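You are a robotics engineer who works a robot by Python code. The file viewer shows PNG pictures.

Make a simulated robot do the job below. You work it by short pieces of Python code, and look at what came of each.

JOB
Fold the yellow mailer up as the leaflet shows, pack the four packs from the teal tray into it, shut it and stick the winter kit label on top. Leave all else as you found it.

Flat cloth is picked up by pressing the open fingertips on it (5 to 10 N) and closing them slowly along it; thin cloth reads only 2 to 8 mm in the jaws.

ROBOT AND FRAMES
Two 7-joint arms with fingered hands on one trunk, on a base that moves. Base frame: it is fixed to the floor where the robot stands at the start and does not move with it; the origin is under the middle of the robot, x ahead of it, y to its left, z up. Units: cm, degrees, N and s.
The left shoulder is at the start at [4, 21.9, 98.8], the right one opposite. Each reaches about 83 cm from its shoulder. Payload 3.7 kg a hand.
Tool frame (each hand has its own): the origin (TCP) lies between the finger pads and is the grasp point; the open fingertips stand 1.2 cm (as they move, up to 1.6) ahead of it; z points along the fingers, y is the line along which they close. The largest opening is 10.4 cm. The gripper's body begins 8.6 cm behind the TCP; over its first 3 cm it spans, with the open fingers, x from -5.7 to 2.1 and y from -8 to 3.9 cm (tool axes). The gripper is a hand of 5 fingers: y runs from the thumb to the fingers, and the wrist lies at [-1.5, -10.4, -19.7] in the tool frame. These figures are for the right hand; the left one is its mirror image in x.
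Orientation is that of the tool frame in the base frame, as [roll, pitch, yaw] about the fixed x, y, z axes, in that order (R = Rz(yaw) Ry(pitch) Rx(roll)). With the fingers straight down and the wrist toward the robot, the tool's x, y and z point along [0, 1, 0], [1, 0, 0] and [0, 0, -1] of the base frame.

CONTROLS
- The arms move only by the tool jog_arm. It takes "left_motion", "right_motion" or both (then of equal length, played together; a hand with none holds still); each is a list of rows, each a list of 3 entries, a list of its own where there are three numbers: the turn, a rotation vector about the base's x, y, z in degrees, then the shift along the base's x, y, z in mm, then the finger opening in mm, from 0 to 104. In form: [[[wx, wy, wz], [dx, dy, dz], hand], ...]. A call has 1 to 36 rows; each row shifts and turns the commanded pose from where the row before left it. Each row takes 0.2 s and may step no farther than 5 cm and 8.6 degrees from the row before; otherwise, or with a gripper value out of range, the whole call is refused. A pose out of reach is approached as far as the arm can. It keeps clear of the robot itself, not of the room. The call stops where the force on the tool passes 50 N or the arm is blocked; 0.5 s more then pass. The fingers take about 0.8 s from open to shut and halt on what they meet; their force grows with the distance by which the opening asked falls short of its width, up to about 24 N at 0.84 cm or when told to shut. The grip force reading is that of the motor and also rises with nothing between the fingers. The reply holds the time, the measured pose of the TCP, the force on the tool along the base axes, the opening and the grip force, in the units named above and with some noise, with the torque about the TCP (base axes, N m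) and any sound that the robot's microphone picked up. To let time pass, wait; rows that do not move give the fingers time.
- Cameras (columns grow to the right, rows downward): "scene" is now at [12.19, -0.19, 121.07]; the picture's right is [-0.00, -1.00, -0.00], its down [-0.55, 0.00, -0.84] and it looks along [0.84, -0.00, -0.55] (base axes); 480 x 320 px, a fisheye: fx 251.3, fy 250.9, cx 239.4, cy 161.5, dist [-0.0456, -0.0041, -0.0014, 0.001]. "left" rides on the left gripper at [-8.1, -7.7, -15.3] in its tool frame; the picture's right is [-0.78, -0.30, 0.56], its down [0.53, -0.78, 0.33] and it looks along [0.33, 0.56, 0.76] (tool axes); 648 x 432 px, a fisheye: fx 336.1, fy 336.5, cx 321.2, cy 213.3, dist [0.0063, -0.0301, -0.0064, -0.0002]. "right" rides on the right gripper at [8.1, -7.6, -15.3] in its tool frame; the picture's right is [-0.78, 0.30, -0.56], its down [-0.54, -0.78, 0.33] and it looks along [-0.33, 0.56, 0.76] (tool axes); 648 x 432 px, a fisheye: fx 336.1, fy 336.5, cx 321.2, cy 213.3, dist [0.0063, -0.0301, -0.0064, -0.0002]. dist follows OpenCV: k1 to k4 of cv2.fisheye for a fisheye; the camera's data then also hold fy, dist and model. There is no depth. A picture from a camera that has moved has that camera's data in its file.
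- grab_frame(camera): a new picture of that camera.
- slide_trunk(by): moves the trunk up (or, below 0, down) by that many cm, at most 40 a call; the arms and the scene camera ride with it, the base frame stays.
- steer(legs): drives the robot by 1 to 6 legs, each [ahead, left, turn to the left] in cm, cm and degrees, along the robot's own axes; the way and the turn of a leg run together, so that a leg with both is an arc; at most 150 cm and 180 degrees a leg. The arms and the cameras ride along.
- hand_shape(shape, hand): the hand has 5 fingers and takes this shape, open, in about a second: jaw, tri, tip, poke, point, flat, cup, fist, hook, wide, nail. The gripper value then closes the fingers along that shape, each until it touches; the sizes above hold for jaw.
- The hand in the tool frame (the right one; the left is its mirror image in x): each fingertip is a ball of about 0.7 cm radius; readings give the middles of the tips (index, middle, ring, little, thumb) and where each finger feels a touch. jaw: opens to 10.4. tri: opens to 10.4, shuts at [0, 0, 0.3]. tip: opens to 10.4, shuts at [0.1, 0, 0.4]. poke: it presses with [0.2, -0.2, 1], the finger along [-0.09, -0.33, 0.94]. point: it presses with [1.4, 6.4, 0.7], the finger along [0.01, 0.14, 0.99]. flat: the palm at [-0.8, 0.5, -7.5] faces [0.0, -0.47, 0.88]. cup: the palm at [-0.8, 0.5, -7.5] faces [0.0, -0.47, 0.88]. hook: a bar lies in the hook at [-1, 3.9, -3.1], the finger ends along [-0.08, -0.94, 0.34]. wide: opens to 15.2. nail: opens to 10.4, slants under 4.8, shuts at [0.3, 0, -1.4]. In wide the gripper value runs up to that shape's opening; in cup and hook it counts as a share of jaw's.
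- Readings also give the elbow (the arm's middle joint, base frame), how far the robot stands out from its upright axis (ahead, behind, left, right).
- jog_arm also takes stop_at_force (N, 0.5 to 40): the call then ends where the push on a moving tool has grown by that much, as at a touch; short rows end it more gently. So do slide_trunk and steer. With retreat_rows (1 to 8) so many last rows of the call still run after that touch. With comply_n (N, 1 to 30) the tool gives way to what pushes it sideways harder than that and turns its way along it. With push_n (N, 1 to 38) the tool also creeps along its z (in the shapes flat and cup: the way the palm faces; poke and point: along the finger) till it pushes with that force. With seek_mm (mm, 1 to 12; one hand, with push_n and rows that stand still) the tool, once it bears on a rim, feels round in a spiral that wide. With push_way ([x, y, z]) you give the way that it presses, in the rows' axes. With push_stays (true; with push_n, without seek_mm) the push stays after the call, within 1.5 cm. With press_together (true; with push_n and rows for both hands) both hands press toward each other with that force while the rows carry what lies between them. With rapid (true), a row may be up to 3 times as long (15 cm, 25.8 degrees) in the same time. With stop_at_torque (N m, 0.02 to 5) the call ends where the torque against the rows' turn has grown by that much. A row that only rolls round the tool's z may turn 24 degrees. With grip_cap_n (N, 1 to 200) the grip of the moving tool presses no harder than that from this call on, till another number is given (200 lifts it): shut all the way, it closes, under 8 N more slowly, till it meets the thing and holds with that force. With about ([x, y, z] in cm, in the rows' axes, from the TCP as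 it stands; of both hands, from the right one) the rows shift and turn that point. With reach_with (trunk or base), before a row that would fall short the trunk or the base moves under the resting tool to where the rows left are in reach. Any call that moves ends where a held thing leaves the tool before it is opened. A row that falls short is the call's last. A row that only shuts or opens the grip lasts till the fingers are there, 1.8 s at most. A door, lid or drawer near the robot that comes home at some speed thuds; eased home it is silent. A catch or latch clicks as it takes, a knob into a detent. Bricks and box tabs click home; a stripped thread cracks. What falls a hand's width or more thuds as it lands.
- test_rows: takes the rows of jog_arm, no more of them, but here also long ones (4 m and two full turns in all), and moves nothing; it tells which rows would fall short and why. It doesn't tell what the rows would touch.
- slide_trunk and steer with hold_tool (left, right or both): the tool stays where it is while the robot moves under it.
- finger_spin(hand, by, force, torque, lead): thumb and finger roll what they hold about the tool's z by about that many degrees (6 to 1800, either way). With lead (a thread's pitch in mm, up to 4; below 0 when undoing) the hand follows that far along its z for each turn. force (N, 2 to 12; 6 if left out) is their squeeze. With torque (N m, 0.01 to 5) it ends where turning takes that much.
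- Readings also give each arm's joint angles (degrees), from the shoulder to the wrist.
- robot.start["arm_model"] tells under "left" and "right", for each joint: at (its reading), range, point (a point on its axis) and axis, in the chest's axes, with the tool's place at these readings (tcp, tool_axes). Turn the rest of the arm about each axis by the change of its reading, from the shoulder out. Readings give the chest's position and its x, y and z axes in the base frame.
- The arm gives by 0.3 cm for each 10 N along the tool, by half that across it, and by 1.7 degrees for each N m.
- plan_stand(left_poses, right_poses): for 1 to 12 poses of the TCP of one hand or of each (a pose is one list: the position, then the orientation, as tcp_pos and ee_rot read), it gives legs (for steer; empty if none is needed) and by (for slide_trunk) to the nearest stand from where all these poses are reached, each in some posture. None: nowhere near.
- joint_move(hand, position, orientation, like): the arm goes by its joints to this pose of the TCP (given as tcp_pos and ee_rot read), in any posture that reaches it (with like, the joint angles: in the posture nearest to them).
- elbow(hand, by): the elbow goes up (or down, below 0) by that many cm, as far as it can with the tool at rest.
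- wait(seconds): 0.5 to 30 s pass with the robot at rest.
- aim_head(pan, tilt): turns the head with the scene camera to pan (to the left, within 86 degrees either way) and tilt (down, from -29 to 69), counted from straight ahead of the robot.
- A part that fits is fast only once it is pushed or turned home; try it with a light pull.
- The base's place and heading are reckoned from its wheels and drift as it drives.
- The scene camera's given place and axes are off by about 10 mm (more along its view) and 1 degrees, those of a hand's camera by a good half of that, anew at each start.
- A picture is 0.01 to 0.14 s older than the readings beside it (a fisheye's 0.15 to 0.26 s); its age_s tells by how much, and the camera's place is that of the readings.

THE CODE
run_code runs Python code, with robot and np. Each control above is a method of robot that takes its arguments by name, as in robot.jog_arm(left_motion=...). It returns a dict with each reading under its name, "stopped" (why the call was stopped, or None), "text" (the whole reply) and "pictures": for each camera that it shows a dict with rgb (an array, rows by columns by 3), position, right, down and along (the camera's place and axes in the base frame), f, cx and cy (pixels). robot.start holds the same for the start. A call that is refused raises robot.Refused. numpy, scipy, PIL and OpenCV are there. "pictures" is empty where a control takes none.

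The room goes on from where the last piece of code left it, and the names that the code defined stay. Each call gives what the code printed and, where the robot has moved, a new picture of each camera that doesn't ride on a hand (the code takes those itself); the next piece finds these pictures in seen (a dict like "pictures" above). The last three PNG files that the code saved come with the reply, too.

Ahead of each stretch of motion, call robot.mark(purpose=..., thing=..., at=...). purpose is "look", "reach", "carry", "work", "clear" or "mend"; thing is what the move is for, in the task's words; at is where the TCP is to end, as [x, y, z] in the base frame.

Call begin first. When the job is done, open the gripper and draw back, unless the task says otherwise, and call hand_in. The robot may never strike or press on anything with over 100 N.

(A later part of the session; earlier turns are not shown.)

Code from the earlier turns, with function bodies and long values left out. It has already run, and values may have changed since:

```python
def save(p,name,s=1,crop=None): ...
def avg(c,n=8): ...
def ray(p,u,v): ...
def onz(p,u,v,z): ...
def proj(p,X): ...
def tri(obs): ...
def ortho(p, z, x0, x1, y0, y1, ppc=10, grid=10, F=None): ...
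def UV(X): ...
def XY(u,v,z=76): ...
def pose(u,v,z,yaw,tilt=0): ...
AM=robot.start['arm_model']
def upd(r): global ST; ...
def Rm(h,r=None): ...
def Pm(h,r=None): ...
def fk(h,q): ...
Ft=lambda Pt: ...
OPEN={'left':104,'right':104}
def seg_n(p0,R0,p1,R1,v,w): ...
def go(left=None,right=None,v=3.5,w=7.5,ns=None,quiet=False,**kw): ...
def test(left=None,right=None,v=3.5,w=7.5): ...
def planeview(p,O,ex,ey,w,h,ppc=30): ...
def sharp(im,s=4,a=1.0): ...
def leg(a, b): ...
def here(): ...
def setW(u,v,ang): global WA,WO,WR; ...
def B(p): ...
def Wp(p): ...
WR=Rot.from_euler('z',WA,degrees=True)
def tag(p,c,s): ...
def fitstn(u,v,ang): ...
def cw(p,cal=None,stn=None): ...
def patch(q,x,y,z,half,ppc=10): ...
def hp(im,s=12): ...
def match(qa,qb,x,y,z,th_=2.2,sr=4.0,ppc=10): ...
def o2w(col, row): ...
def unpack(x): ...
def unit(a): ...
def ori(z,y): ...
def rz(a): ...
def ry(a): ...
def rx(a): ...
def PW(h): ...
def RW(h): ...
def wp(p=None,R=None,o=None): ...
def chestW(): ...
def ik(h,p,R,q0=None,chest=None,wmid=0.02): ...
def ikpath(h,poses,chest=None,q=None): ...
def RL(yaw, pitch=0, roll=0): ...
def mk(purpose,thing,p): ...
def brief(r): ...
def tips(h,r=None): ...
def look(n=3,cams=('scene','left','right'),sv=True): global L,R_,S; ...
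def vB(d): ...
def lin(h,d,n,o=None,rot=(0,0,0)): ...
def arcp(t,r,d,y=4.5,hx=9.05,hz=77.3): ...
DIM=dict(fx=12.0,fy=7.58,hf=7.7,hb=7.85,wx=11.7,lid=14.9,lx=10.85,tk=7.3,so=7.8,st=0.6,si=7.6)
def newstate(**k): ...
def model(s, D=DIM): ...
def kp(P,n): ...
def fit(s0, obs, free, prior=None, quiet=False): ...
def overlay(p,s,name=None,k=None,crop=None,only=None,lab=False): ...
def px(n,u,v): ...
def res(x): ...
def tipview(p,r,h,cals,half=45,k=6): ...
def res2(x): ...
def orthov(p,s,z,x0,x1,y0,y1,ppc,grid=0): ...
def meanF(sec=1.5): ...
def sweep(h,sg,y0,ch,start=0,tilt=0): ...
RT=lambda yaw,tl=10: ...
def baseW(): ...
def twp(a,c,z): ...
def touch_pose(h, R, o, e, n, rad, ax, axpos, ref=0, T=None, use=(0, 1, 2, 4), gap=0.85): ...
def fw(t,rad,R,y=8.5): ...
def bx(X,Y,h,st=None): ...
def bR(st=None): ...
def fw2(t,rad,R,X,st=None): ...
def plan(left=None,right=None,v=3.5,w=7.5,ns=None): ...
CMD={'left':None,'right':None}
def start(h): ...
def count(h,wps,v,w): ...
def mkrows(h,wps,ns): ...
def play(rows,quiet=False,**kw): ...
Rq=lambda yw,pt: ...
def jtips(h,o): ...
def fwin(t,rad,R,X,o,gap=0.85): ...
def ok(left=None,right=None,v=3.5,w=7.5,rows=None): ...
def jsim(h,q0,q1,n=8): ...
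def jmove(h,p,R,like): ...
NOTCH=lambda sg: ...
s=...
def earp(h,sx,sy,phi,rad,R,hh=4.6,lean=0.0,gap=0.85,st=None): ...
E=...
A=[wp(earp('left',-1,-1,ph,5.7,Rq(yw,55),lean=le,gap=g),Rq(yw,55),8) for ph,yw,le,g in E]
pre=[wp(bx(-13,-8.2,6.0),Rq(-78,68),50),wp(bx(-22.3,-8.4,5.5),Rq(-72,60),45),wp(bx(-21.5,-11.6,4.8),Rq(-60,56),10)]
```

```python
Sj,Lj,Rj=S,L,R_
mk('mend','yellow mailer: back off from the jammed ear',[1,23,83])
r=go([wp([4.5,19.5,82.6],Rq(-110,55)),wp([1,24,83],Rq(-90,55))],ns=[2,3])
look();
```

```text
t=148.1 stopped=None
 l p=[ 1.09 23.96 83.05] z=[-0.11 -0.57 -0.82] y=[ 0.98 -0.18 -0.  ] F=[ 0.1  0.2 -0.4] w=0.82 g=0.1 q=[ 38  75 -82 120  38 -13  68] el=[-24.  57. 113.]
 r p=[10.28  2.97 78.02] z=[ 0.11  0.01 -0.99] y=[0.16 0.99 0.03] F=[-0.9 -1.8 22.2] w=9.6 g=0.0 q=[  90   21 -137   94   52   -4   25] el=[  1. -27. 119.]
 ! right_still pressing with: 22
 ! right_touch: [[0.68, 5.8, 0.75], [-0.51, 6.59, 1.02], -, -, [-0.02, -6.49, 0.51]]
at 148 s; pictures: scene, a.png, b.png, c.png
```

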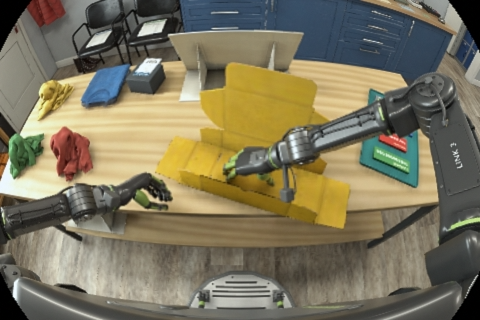

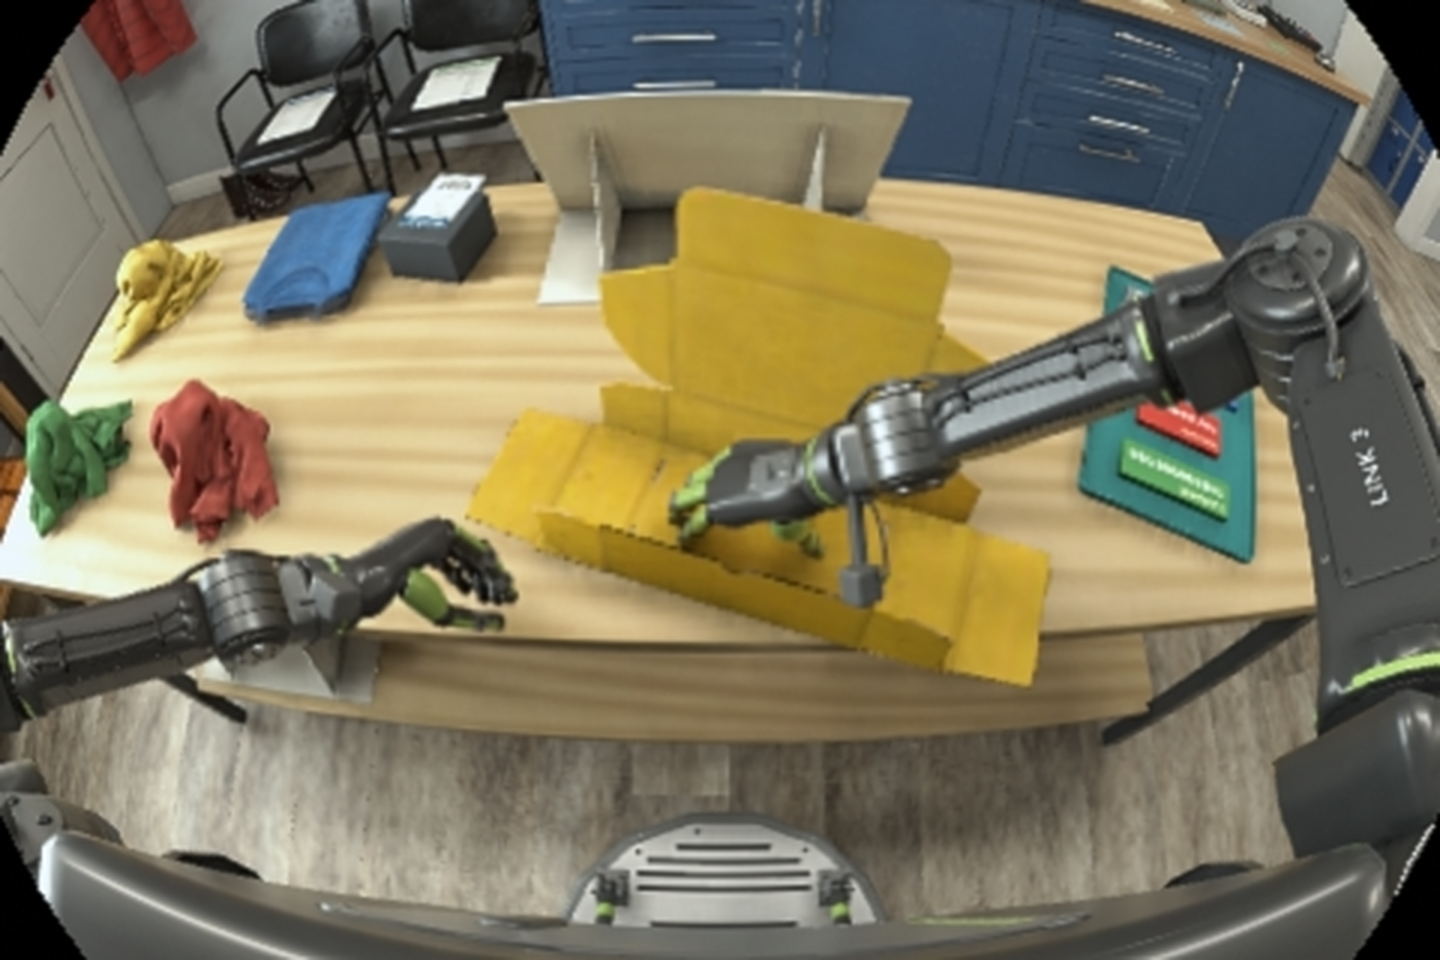

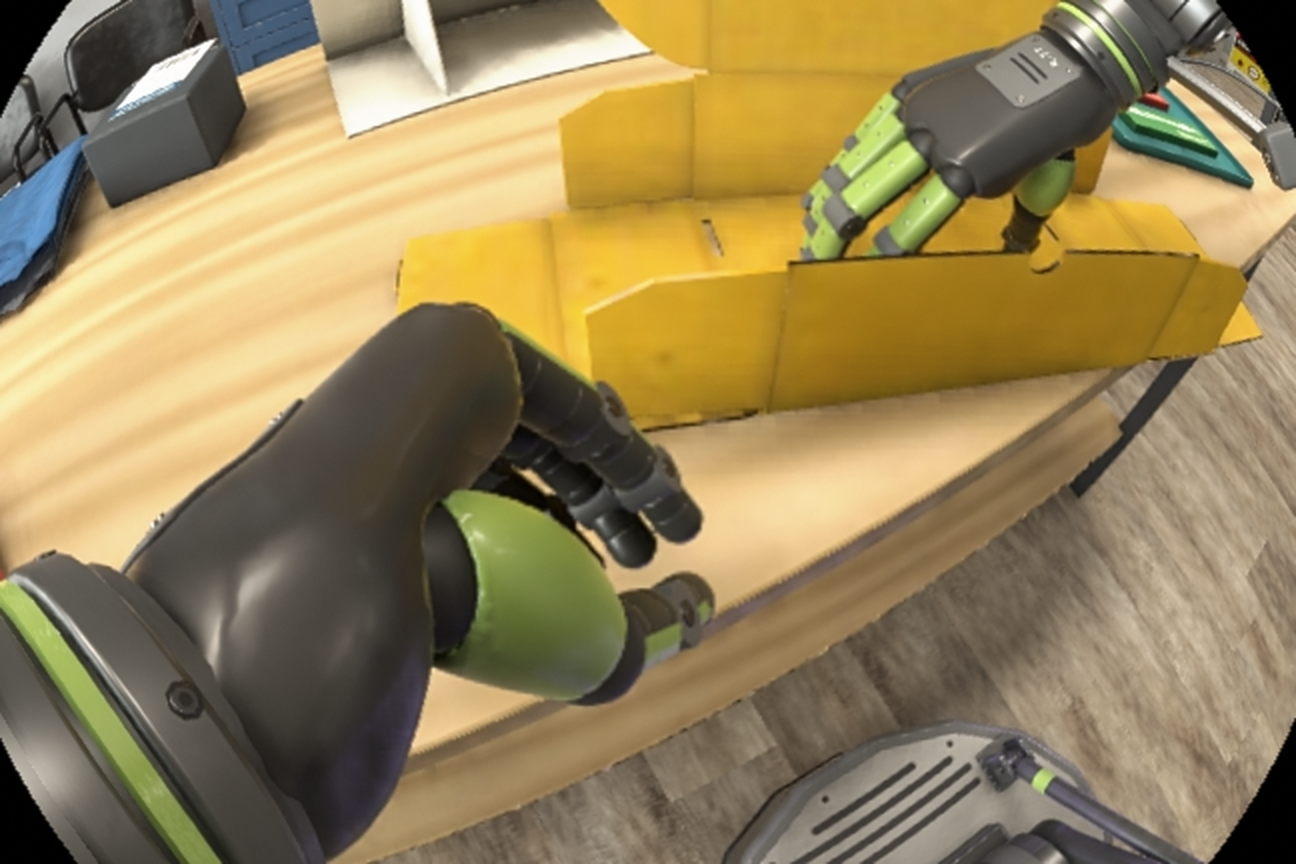

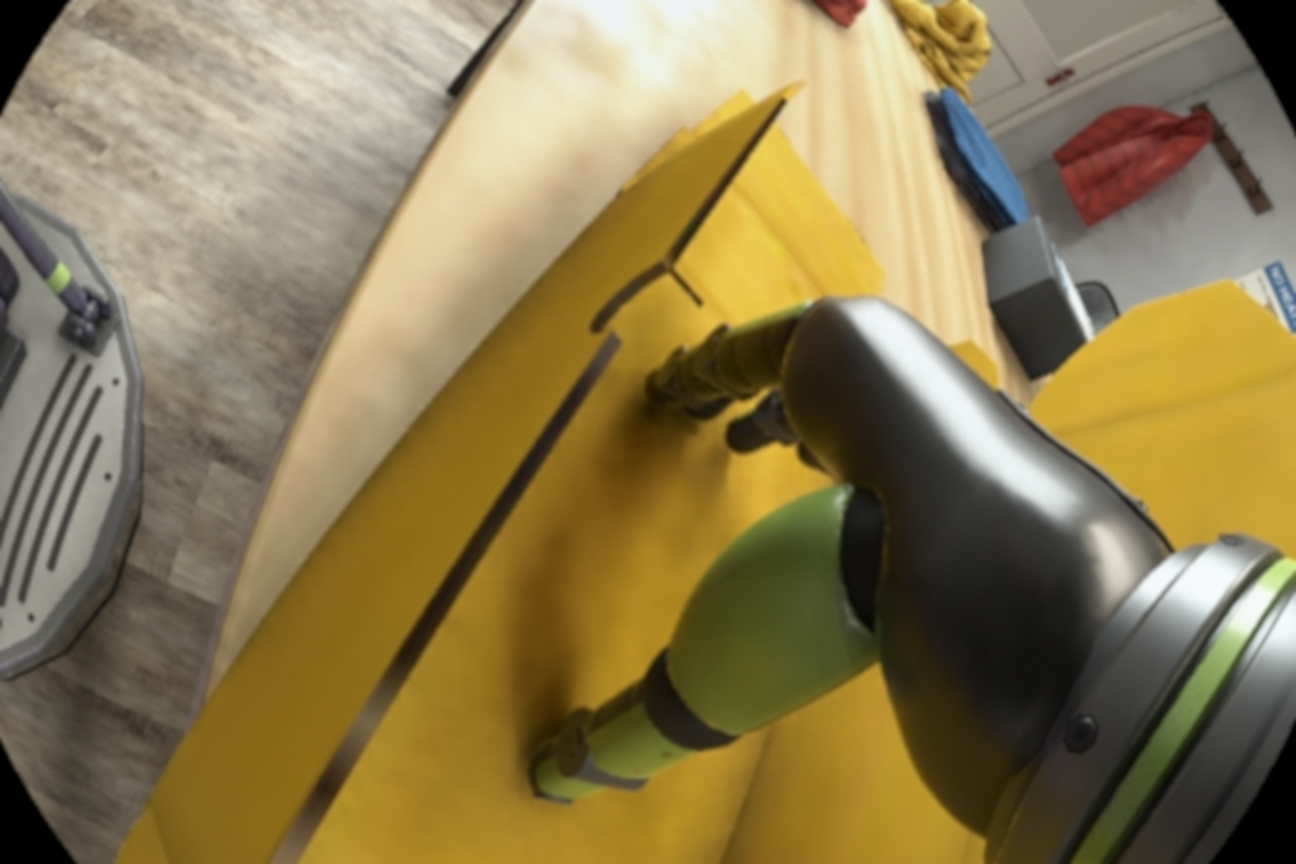

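```python
s=fit(dict(s,x=12,y=1,yaw=-110,front=97,eFL=8),[(L,'sLB0',705,220),(L,'sLB1',721,255),(L,('siL',2),407,238),(L,('eBL',2),559,121),(L,('eBL',3),604,91),(L,('eBL',1),567,205),(L,('back',1),694,74),(L,('eFL',2),586,313),(L,('eFL',3),648,281),(L,('front',1),789,262),(L,('front',2),1199,255),(L,NOTCH(-1),1029,254),(L,NOTCH(1),1064,253),(L,('siR',1),1262,337),(L,('eFR',2),1248,284),
 (R_,('dL',5),1233,279),(R_,('eBL',2),970,340),(R_,'sLF1',701,304),(R_,NOTCH(1),615,337),(R_,NOTCH(-1),669,262),(S,('siL',1),467,515),(S,('siL',2),526,408),(S,('siR',1),1031,686),(S,('siR',2),1049,554),(S,('dL',5),601,274)],['x','y','yaw','back','lid','front','eFL'])
def tobox(p,st=None): st=st or s; return rz(st['yaw']).inv().apply(np.array(p)-[st['x'],st['y'],77.15])
print(tobox(tips('right')).round(1))
sj=fit(dict(s,front=115),[(Lj,('eBL',2),273,276),(Lj,('eBL',3),318,226),(Lj,('back',1),421,168),(Lj,('front',2),1006,173),(Lj,NOTCH(-1),836,249),(Lj,NOTCH(1),872,226),(Lj,('siR',1),1125,228),(Lj,('siR',2),974,125),(Rj,('front',1),806,182),(Rj,NOTCH(1),667,490),(Rj,('dL',5),1225,263),(Sj,('siR',1),1031,685),(Sj,('siR',2),1048,555),(Sj,('siL',2),526,411)],['x','y','yaw','z','rx','ry','back','lid','front'])
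```

```text
{'x': 11.0, 'y': 2.0, 'yaw': -108.5, 'back': 85.5, 'lid': -3.3, 'front': 94.6, 'eFL': 5.2}
res [0.4 0.8 1.4 1.  0.4 1.  0.4 0.3 0.6 0.6 0.3 0.6 0.1 1.1 1.2 0.7 0.8 0.7
 0.9 1.3 0.4 1.  0.9 0.2 0.4]
[[-6.4 -2.5  0.7]
 [-7.1 -1.   0.8]
 [-7.1  0.7  1.3]
 [-6.8  2.1  3.3]
 [ 5.5  0.1  0.7]]
{'x': 10.6, 'y': 1.8, 'yaw': -108.0, 'z': 78.0, 'rx': 0.4, 'ry': 1.8, 'back': 82.4, 'lid': -0.4, 'front': 126.1}
res [1.8 1.3 0.8 2.  1.7 0.2 0.3 0.9 2.  0.4 0.  1.2 1.1 2.9]
at 148 s; pictures: none, as the robot has not moved
```

```python
def carry_pose(h,st0,st1):
    p=tobox(PW(h),st0); R=rz(st1['yaw']-st0['yaw'])*RW(h); return bx(*p,st1),R
tg=dict(s,x=6.3,y=4.5,yaw=-95)
p,R=carry_pose('right',s,tg); print(p.round(1))
mk('mend','yellow mailer: draw it back to the edge',p)
r=play({'right':lin('right',[0,0,0.35],2)},quiet=True); print(WR.inv().apply(r['right_ft_force']).round(1))
p[2]=PW('right')[2]; CMD['right']=None
r=go(right=[wp(p,R)],ns=[9],push_n=6,push_way=[0,0,-1])
look();
```

```text
[ 5.3  5.3 78. ]
[-1.2  1.8 19.5]
t=151.4 stopped=None
 l p=[ 1.22 23.93 82.97] z=[-0.11 -0.57 -0.82] y=[ 0.98 -0.18 -0.  ] F=[ 0.  -0.1 -0.4] w=0.82 g=0.0 q=[ 38  76 -82 120  38 -13  69] el=[-24.  57. 113.]
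 r p=[ 5.54  4.8  78.36] z=[ 0.11  0.01 -0.99] y=[-0.05  1.    0.01] F=[ 1.9 -1.4  3.8] w=10.08 g=0.0 q=[  93   16 -142   99   52   -1   22] el=[  2. -24. 121.]
 ! right_touch: [[1.11, 6.02, 0.39], [-0.54, 6.53, 1.04], -, -, -]
at 151 s; pictures: scene, a.png, b.png, c.png
```

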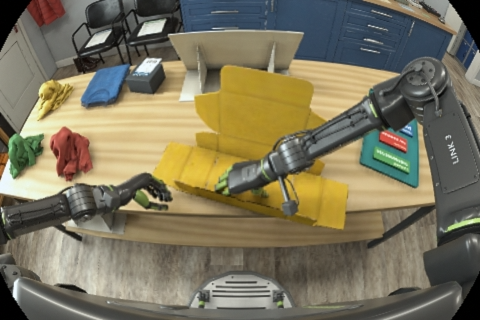

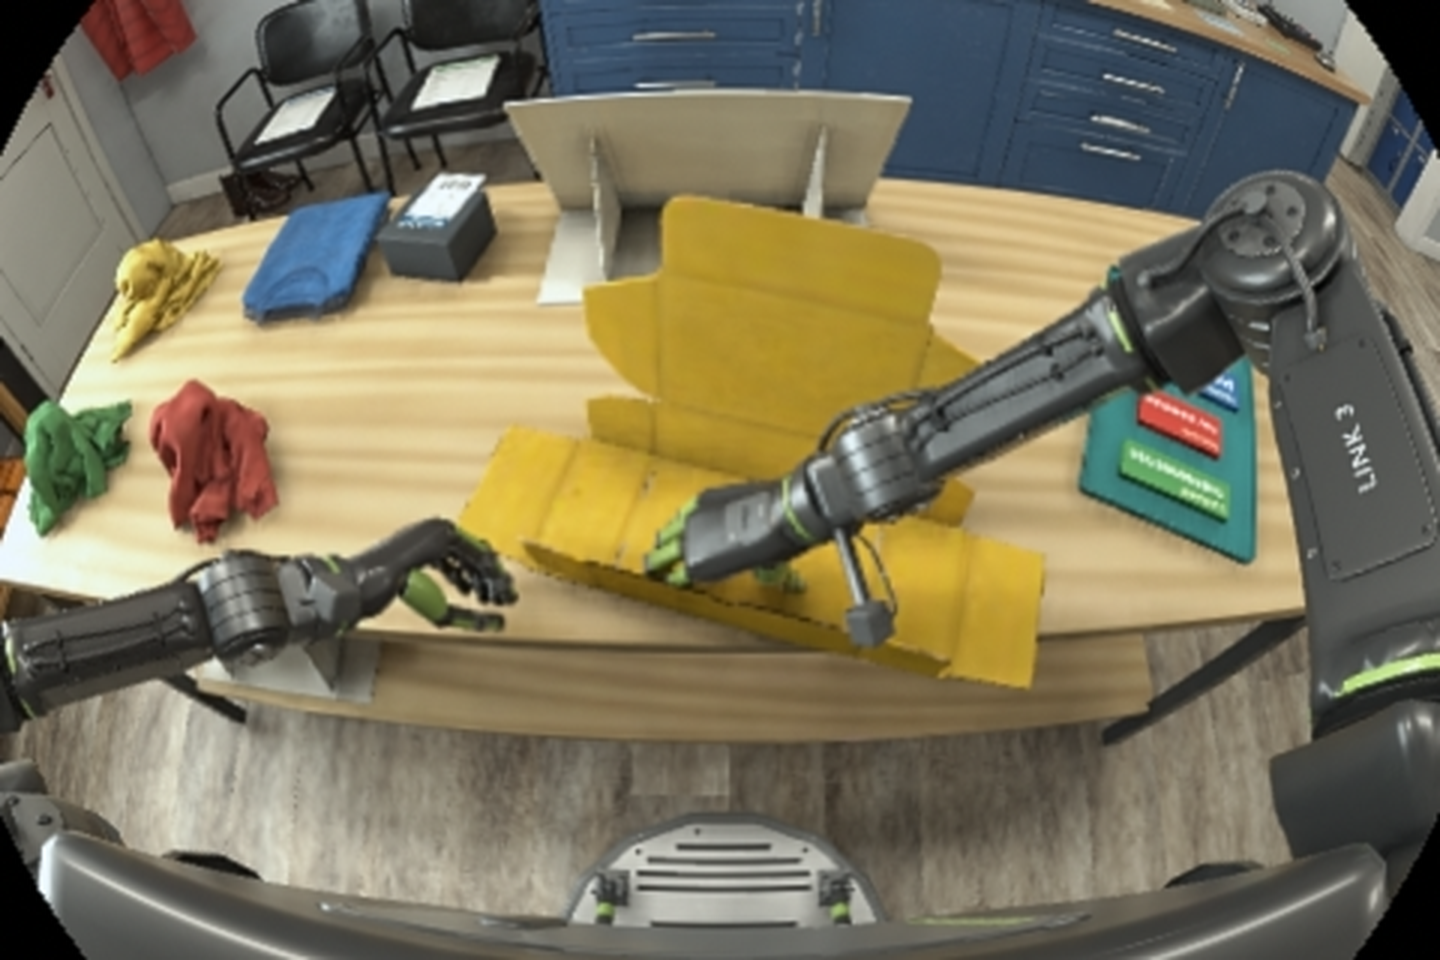

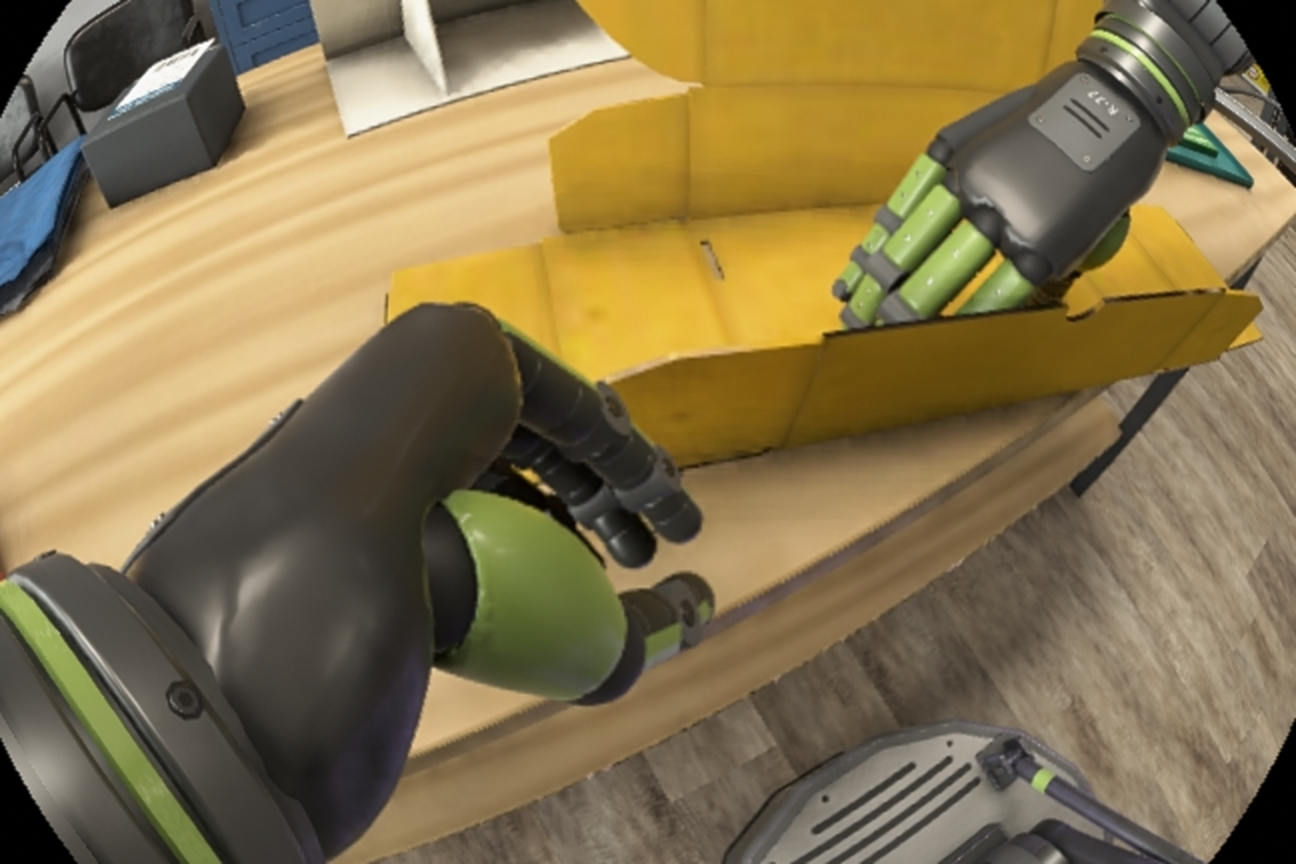

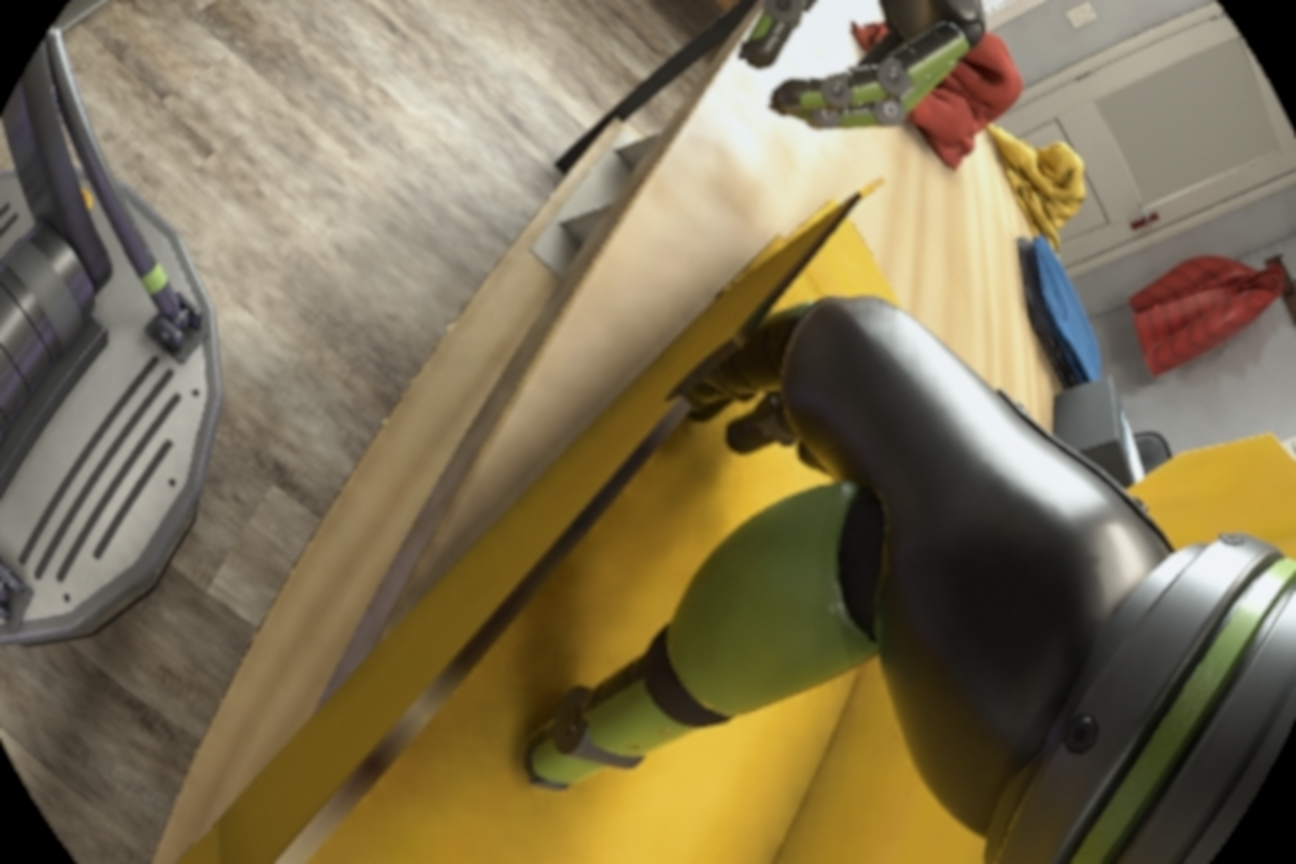

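```python
import inspect
look()
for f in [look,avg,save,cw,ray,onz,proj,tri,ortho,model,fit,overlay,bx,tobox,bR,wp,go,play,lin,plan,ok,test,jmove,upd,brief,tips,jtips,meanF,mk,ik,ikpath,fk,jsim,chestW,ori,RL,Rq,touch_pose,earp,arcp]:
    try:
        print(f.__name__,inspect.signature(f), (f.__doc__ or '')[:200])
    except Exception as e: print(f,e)
print(s); print(DIM); print(CMD); print(OPEN)
```

```text
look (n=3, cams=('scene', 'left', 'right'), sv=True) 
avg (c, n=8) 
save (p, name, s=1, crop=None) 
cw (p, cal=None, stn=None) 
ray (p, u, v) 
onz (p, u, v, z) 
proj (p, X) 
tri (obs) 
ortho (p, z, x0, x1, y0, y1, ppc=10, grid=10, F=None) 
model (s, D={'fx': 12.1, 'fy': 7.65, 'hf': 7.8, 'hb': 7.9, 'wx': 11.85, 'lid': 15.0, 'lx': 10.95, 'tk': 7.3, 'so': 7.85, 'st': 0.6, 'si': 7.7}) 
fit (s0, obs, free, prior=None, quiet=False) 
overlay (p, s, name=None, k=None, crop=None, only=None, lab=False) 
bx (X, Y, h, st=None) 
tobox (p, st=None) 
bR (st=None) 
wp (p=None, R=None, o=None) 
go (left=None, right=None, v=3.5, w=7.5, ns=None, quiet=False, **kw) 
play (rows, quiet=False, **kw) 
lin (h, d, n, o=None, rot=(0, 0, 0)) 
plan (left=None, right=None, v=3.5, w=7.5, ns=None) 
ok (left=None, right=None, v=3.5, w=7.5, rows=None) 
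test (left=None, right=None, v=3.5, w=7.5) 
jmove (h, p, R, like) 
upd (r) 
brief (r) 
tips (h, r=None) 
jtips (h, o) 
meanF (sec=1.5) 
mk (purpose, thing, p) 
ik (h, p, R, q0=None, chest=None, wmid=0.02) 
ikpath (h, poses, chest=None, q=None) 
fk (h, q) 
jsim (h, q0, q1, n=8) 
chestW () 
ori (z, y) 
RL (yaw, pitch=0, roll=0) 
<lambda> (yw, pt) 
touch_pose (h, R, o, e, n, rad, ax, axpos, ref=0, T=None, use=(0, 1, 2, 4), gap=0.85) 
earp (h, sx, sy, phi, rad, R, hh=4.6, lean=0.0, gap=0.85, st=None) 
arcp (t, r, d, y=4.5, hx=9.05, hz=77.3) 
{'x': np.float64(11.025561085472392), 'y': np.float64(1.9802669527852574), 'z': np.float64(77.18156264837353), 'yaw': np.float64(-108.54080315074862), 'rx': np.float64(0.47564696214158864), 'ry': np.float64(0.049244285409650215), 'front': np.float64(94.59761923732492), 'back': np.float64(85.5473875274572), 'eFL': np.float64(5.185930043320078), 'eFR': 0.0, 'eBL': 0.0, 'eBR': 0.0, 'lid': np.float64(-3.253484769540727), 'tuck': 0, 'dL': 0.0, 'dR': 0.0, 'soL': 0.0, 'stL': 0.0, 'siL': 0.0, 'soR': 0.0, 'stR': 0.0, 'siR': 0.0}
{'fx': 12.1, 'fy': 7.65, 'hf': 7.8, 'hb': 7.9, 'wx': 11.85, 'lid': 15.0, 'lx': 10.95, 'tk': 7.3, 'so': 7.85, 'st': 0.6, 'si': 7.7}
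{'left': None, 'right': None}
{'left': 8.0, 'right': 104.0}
at 151 s; pictures: a.png, b.png, c.png
```

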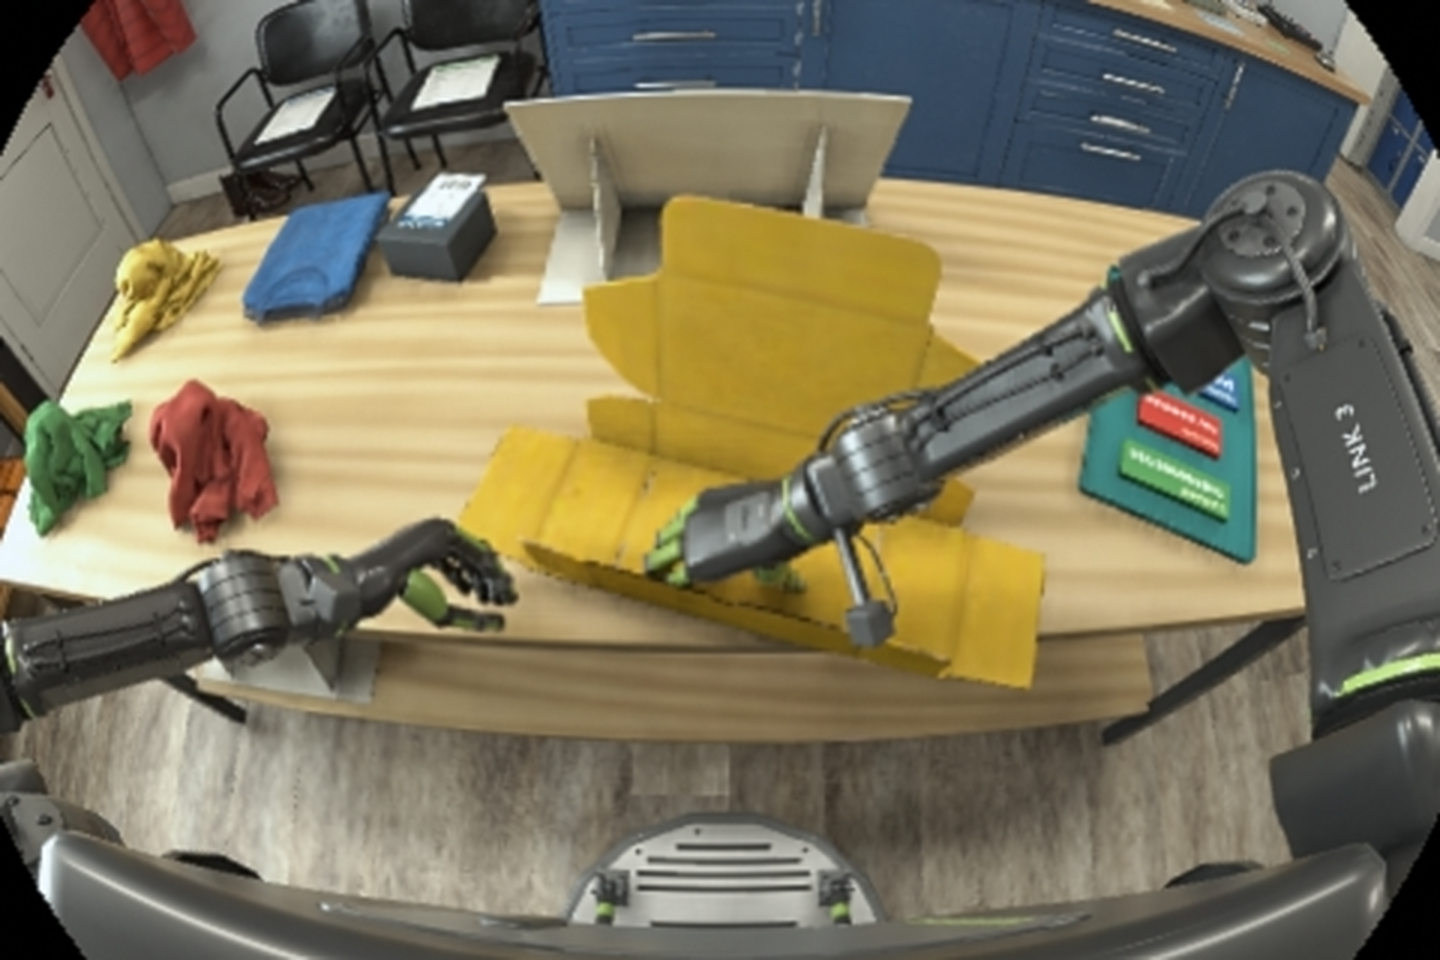

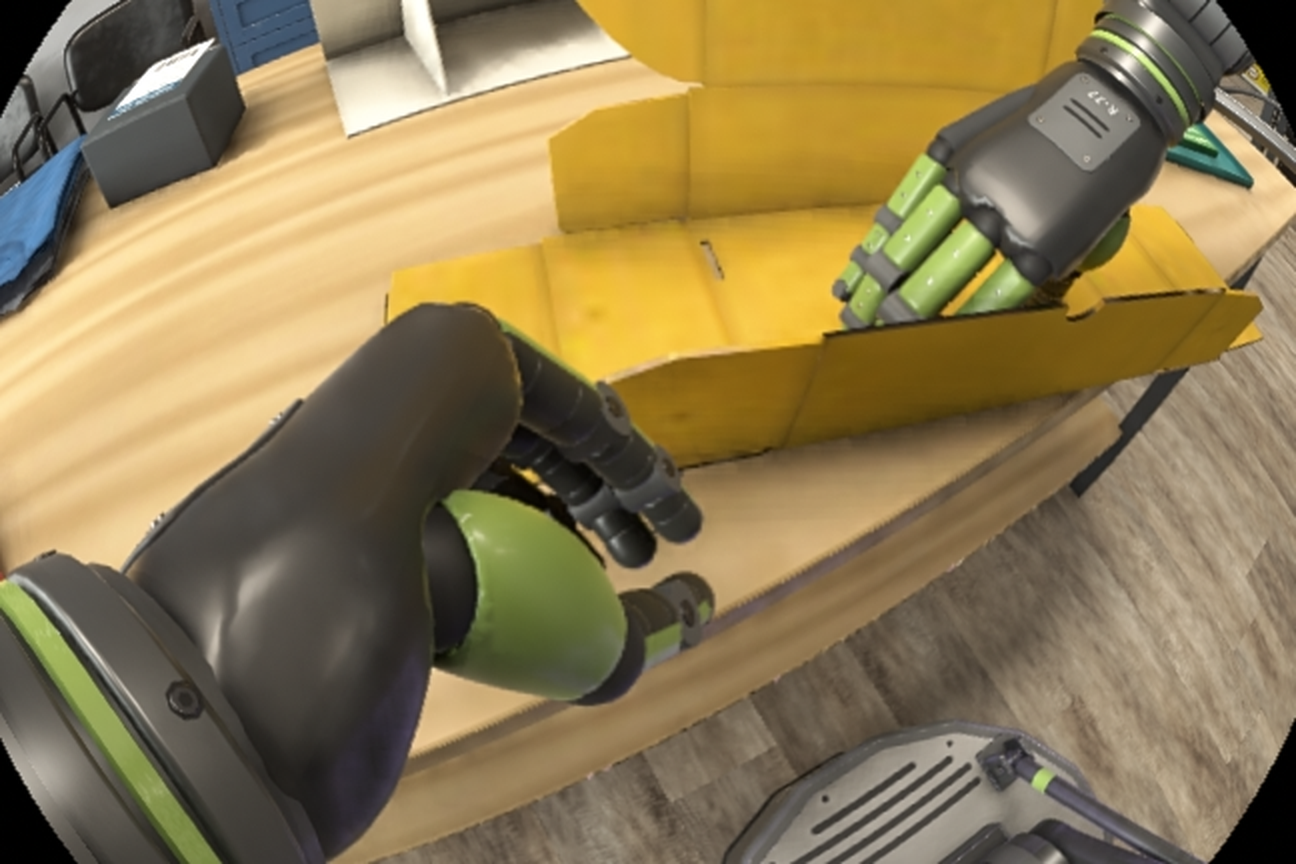

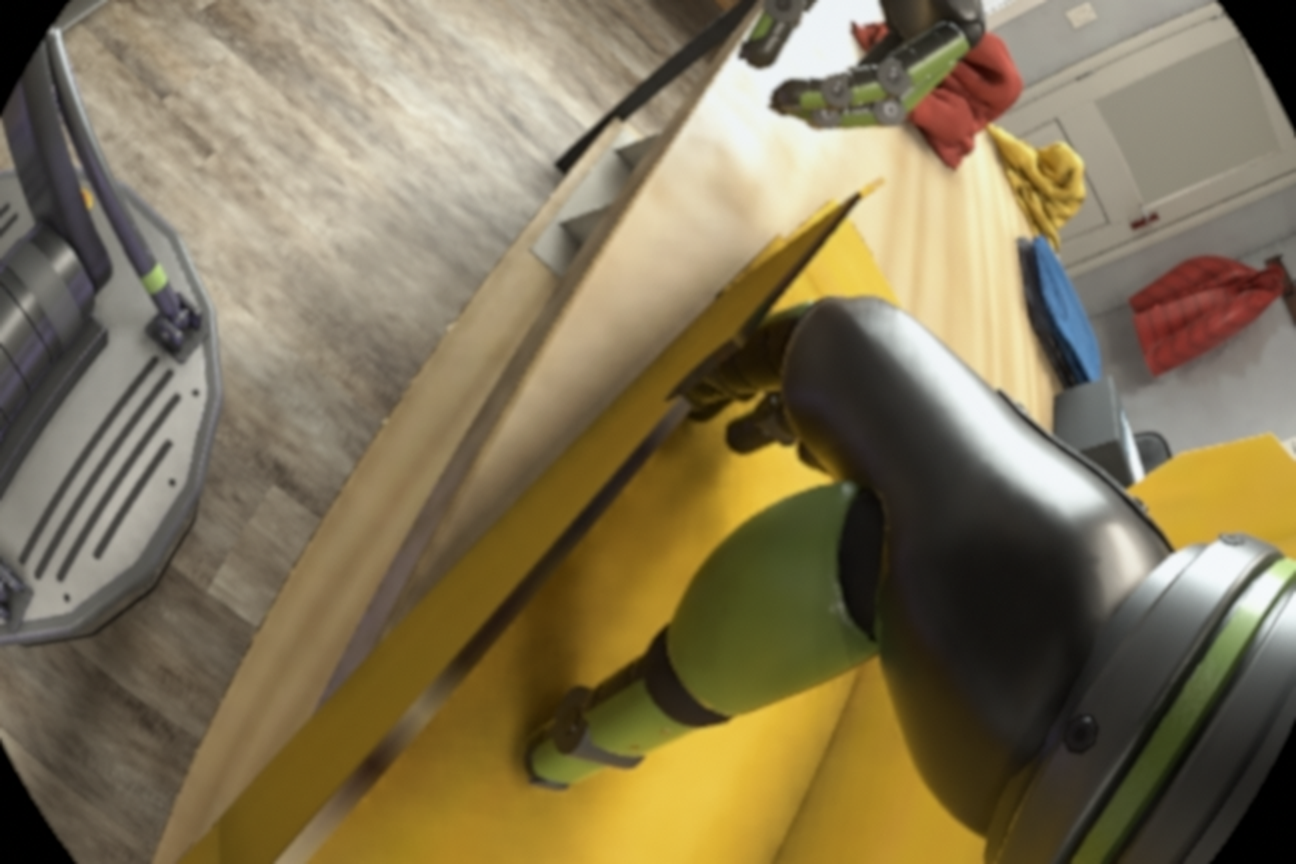

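```python
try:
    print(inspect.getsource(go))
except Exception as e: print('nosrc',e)
obs=[(S,('siL',1),458,522),(S,('siL',2),514,426),(S,('siR',1),1030,687),(S,('siR',2),1046,554),(S,('dL',5),583,287),
(L,'sLB0',705,241),(L,'sLB1',720,278),(L,('siL',2),392,272),(L,('eBL',2),549,138),(L,('eBL',3),598,108),(L,('back',1),688,93),(L,('front',1),825,335),(L,('front',2),1226,290),(L,('siR',1),1262,340)]
s=fit(s,obs,['x','y','yaw','front','back','lid'])
print(s)
overlay(S,s,'a.png'); overlay(L,s,'b.png')
m=model(s); print(type(m)); 
try:
    for k,v in m.items(): print(k,np.round(v,1).tolist())
except Exception as e: print(e)
```

```text
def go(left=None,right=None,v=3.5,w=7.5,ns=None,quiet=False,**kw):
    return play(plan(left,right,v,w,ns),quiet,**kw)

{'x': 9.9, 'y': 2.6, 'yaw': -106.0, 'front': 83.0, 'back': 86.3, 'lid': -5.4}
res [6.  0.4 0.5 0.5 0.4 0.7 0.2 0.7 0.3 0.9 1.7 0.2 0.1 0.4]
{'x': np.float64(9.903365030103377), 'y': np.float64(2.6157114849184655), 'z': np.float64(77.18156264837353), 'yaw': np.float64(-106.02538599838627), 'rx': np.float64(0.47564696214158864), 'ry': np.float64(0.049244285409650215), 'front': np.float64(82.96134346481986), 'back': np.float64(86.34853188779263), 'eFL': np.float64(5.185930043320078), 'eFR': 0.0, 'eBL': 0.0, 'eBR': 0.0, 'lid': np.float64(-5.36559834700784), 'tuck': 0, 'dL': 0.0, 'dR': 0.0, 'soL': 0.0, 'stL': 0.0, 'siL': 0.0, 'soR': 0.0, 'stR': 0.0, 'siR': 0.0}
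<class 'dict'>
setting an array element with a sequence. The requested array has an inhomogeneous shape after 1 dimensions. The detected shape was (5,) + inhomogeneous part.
at 151 s; pictures: a.png, b.png
```

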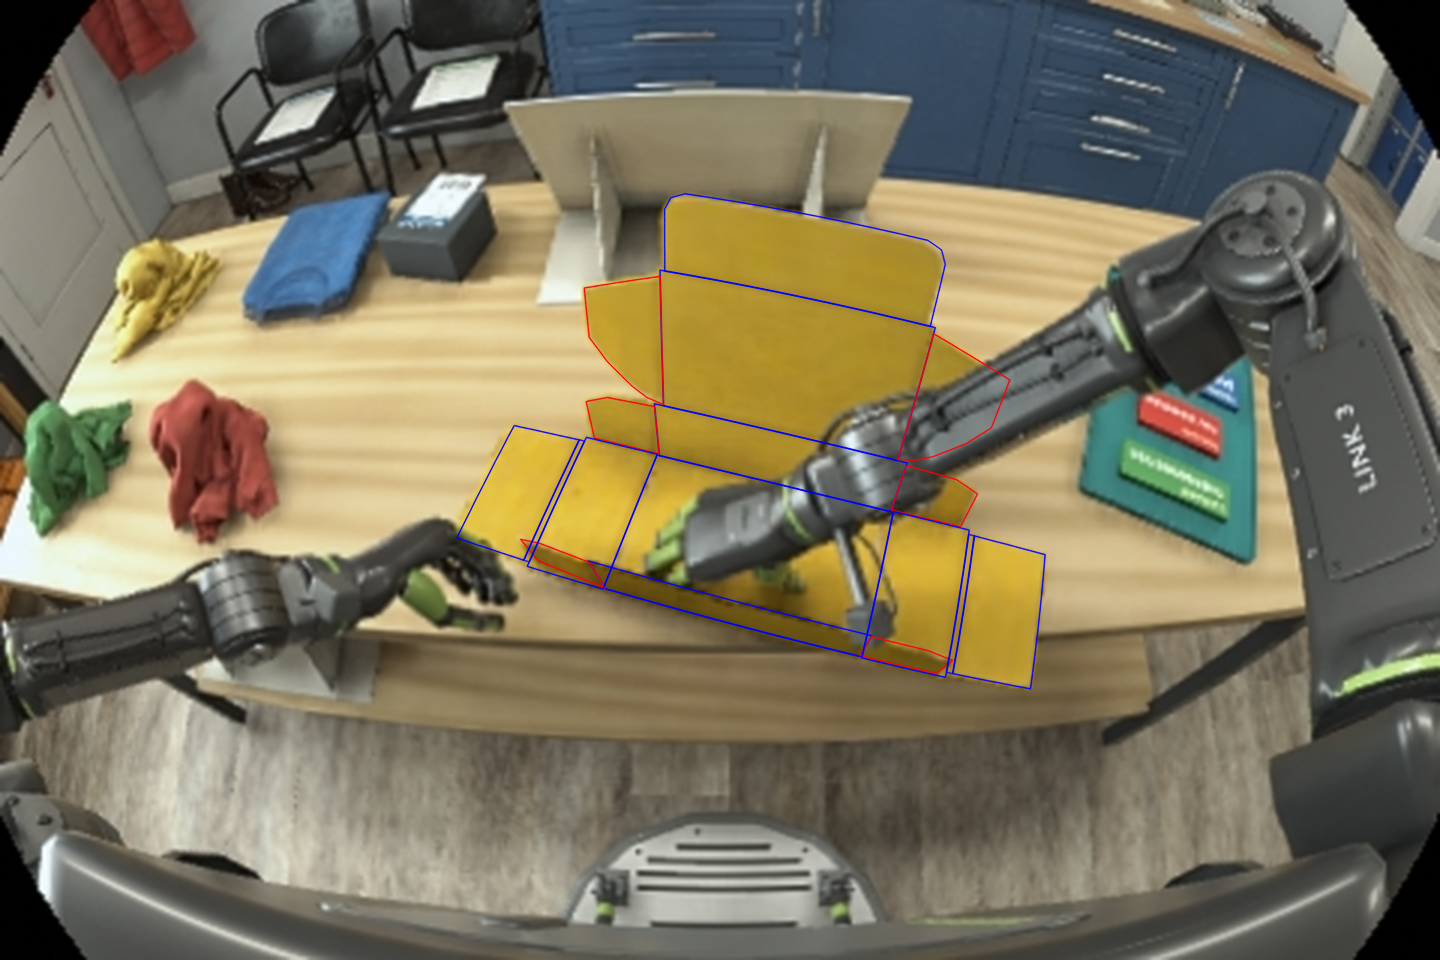

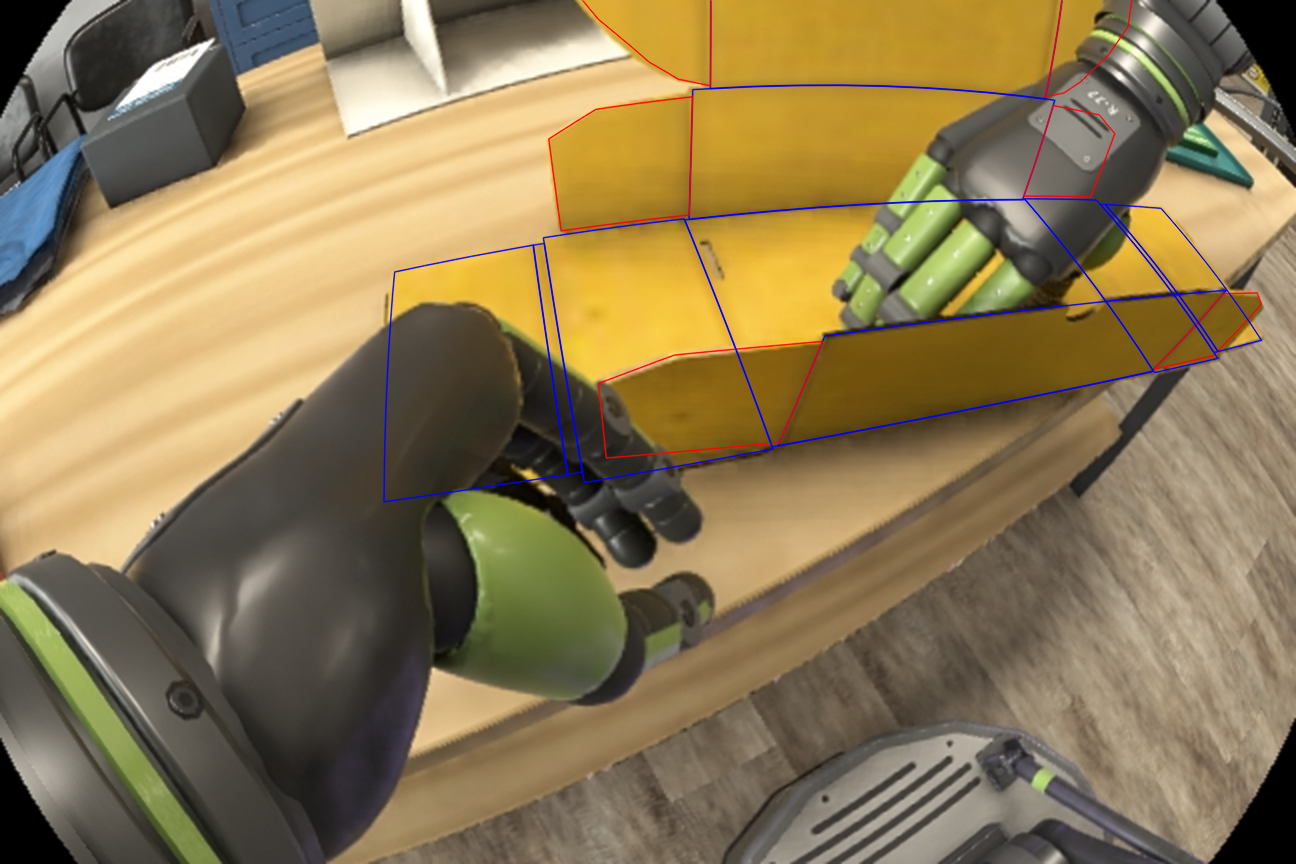

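```python
print(tobox(PW('right')),tobox(tips('right')).round(1),tobox(PW('left')))
print((bR().inv()*RW('left')).as_matrix().round(2))
def earp2(h,sx,sy,phi,rad,R,o=8,hh=3.0,lean=0.0,gap=0.85,st=None,use=(0,1,2,4),ref=0):
    Rb=rz((st or s)['yaw']); t=np.radians(phi)
    e=Rb.apply([sx*np.cos(t),-sy*np.sin(t),0]); n=Rb.apply([sx*np.sin(t),sy*np.cos(t),0])
    return touch_pose(h,R,bx(sx*DIM['wx'],sy*(DIM['fy']+lean),0,st),e,n,rad,np.array([0,0,1.]),hh,ref=ref,gap=gap,T=jtips(h,o),use=use)
print('FL')
FL=[(earp2('left',-1,-1,ph,5.3,Rq(yw,55),lean=.4,hh=3.1),Rq(yw,55)) for ph,yw in ((-12,-45),(20,-55),(45,-68),(70,-80),(95,-92),(126,-105))]
q=ikpath('left',FL)
print([tobox(p).round(1) for p,R in FL])
print('BL')
for dx in (0,4):
  c,C=chestW()
  BL=[(earp2('left',-1,1,ph,rad,Rq(yw,55),o=o,lean=.2,hh=3.0,use=(0,1,2)),Rq(yw,55)) for ph,yw,o,rad in ((-12,-90,70,5.3),(20,-90,70,5.3),(45,-90,60,5.3),(70,-90,30,5),(95,-90,8,5),(126,-90,8,4.5))]
  ikpath('left',BL,chest=(c+[dx,0,0],C),q=q)
print(AM['left']['range'])
```

```text
[-0.89397398 -4.7916288   1.21      ] [[-6.2 -7.1  0.9]
 [-7.1 -5.9  1. ]
 [-7.5 -4.2  1.6]
 [-7.4 -2.7  3.5]
 [ 4.8 -2.8  1.1]] [-18.09086161 -14.22757369   5.82      ]
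[[-0.08  1.    0.05]
 [ 0.81  0.1  -0.58]
 [-0.58 -0.   -0.82]]
FL
[ 3.7 21.7 80.2] [ -8.  47. -38. 127.  -9. -54. 104.] err 0.00 elbow [-31.  49.  98.] wrist [-12.  28.  96.]
[ 6.6 21.3 80.2] [ -1.  48. -36. 121.   6. -45.  90.] err 0.00 elbow [-28.  50.  99.] wrist [-7. 30. 96.]
[ 8.5 20.1 80.2] [ 10.  51. -44. 114.  25. -36.  73.] err 0.00 elbow [-25.  51. 100.] wrist [-3. 32. 96.]
[ 9.6 18.3 80.2] [ 21.  51. -52. 107.  46. -32.  52.] err 0.00 elbow [-21.  51. 102.] wrist [ 1. 32. 96.]
[ 9.9 16.1 80.2] [ 27.  48. -54. 101.  67. -34.  27.] err 0.00 elbow [-18.  50. 101.] wrist [ 4. 31. 96.]
[ 9.  13.9 80.2] [ 29.  42. -52.  96.  80. -43.   5.] err 0.00 elbow [-17.  47. 100.] wrist [ 7. 30. 96.]
[array([-16.6, -11.3,   3.1]), array([-17.1,  -8.4,   3.1]), array([-16.5,  -6.2,   3.1]), array([-15. ,  -4.6,   3.1]), array([-13. ,  -3.8,   3.1]), array([-10.6,  -4. ,   3.1])]
BL
[20.6 17.7 80.1] [ 35.  34. -46.  76.  78. -43.   7.] err 0.00 elbow [-13.  44. 100.] wrist [14. 33. 95.]
[17.4 19.  80.1] [ 30.  39. -43.  84.  76. -43.  10.] err 0.00 elbow [-16.  46.  99.] wrist [11. 34. 95.]
[15.5 18.6 80.1] [ 27.  40. -42.  89.  73. -42.  13.] err 0.00 elbow [-17.  47.  99.] wrist [ 9. 34. 95.]
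[15.3 16.8 80.1] [ 27.  39. -43.  90.  69. -42.  17.] err 0.00 elbow [-17.  46.  98.] wrist [ 9. 32. 95.]
[15.1 14.6 80.1] [ 27.  37. -45.  91.  65. -42.  21.] err 0.00 elbow [-16.  45.  98.] wrist [ 9. 30. 95.]
[15.3 12.1 80.1] [ 29.  34. -47.  90.  61. -42.  25.] err 0.00 elbow [-15.  44.  98.] wrist [ 9. 27. 95.]
[20.6 17.7 80.1] [ 30.  40. -47.  87.  74. -41.  14.] err 0.00 elbow [-12.  46. 100.] wrist [14. 33. 95.]
[17.4 19.  80.1] [ 25.  44. -44.  94.  73. -39.  16.] err 0.00 elbow [-14.  48. 100.] wrist [11. 34. 95.]
[15.5 18.6 80.1] [ 22.  46. -44.  98.  70. -39.  19.] err 0.00 elbow [-16.  49. 100.] wrist [ 9. 34. 95.]
[15.3 16.8 80.1] [ 22.  44. -44.  99.  65. -39.  23.] err 0.00 elbow [-15.  48.  99.] wrist [ 9. 32. 95.]
[15.1 14.6 80.1] [ 22.  41. -46. 100.  60. -40.  27.] err 0.00 elbow [-15.  47.  98.] wrist [ 9. 30. 95.]
[15.3 12.1 80.1] [ 23.  38. -47.  99.  56. -41.  32.] err 0.00 elbow [-14.  46.  97.] wrist [ 9. 27. 95.]
[[-66.0, 170.0], [-23.0, 147.0], [-147.0, 147.0], [2.0, 144.0], [-164.0, 164.0], [-115.0, 115.0], [-172.0, 172.0]]
at 151 s; pictures: none, as the robot has not moved
```

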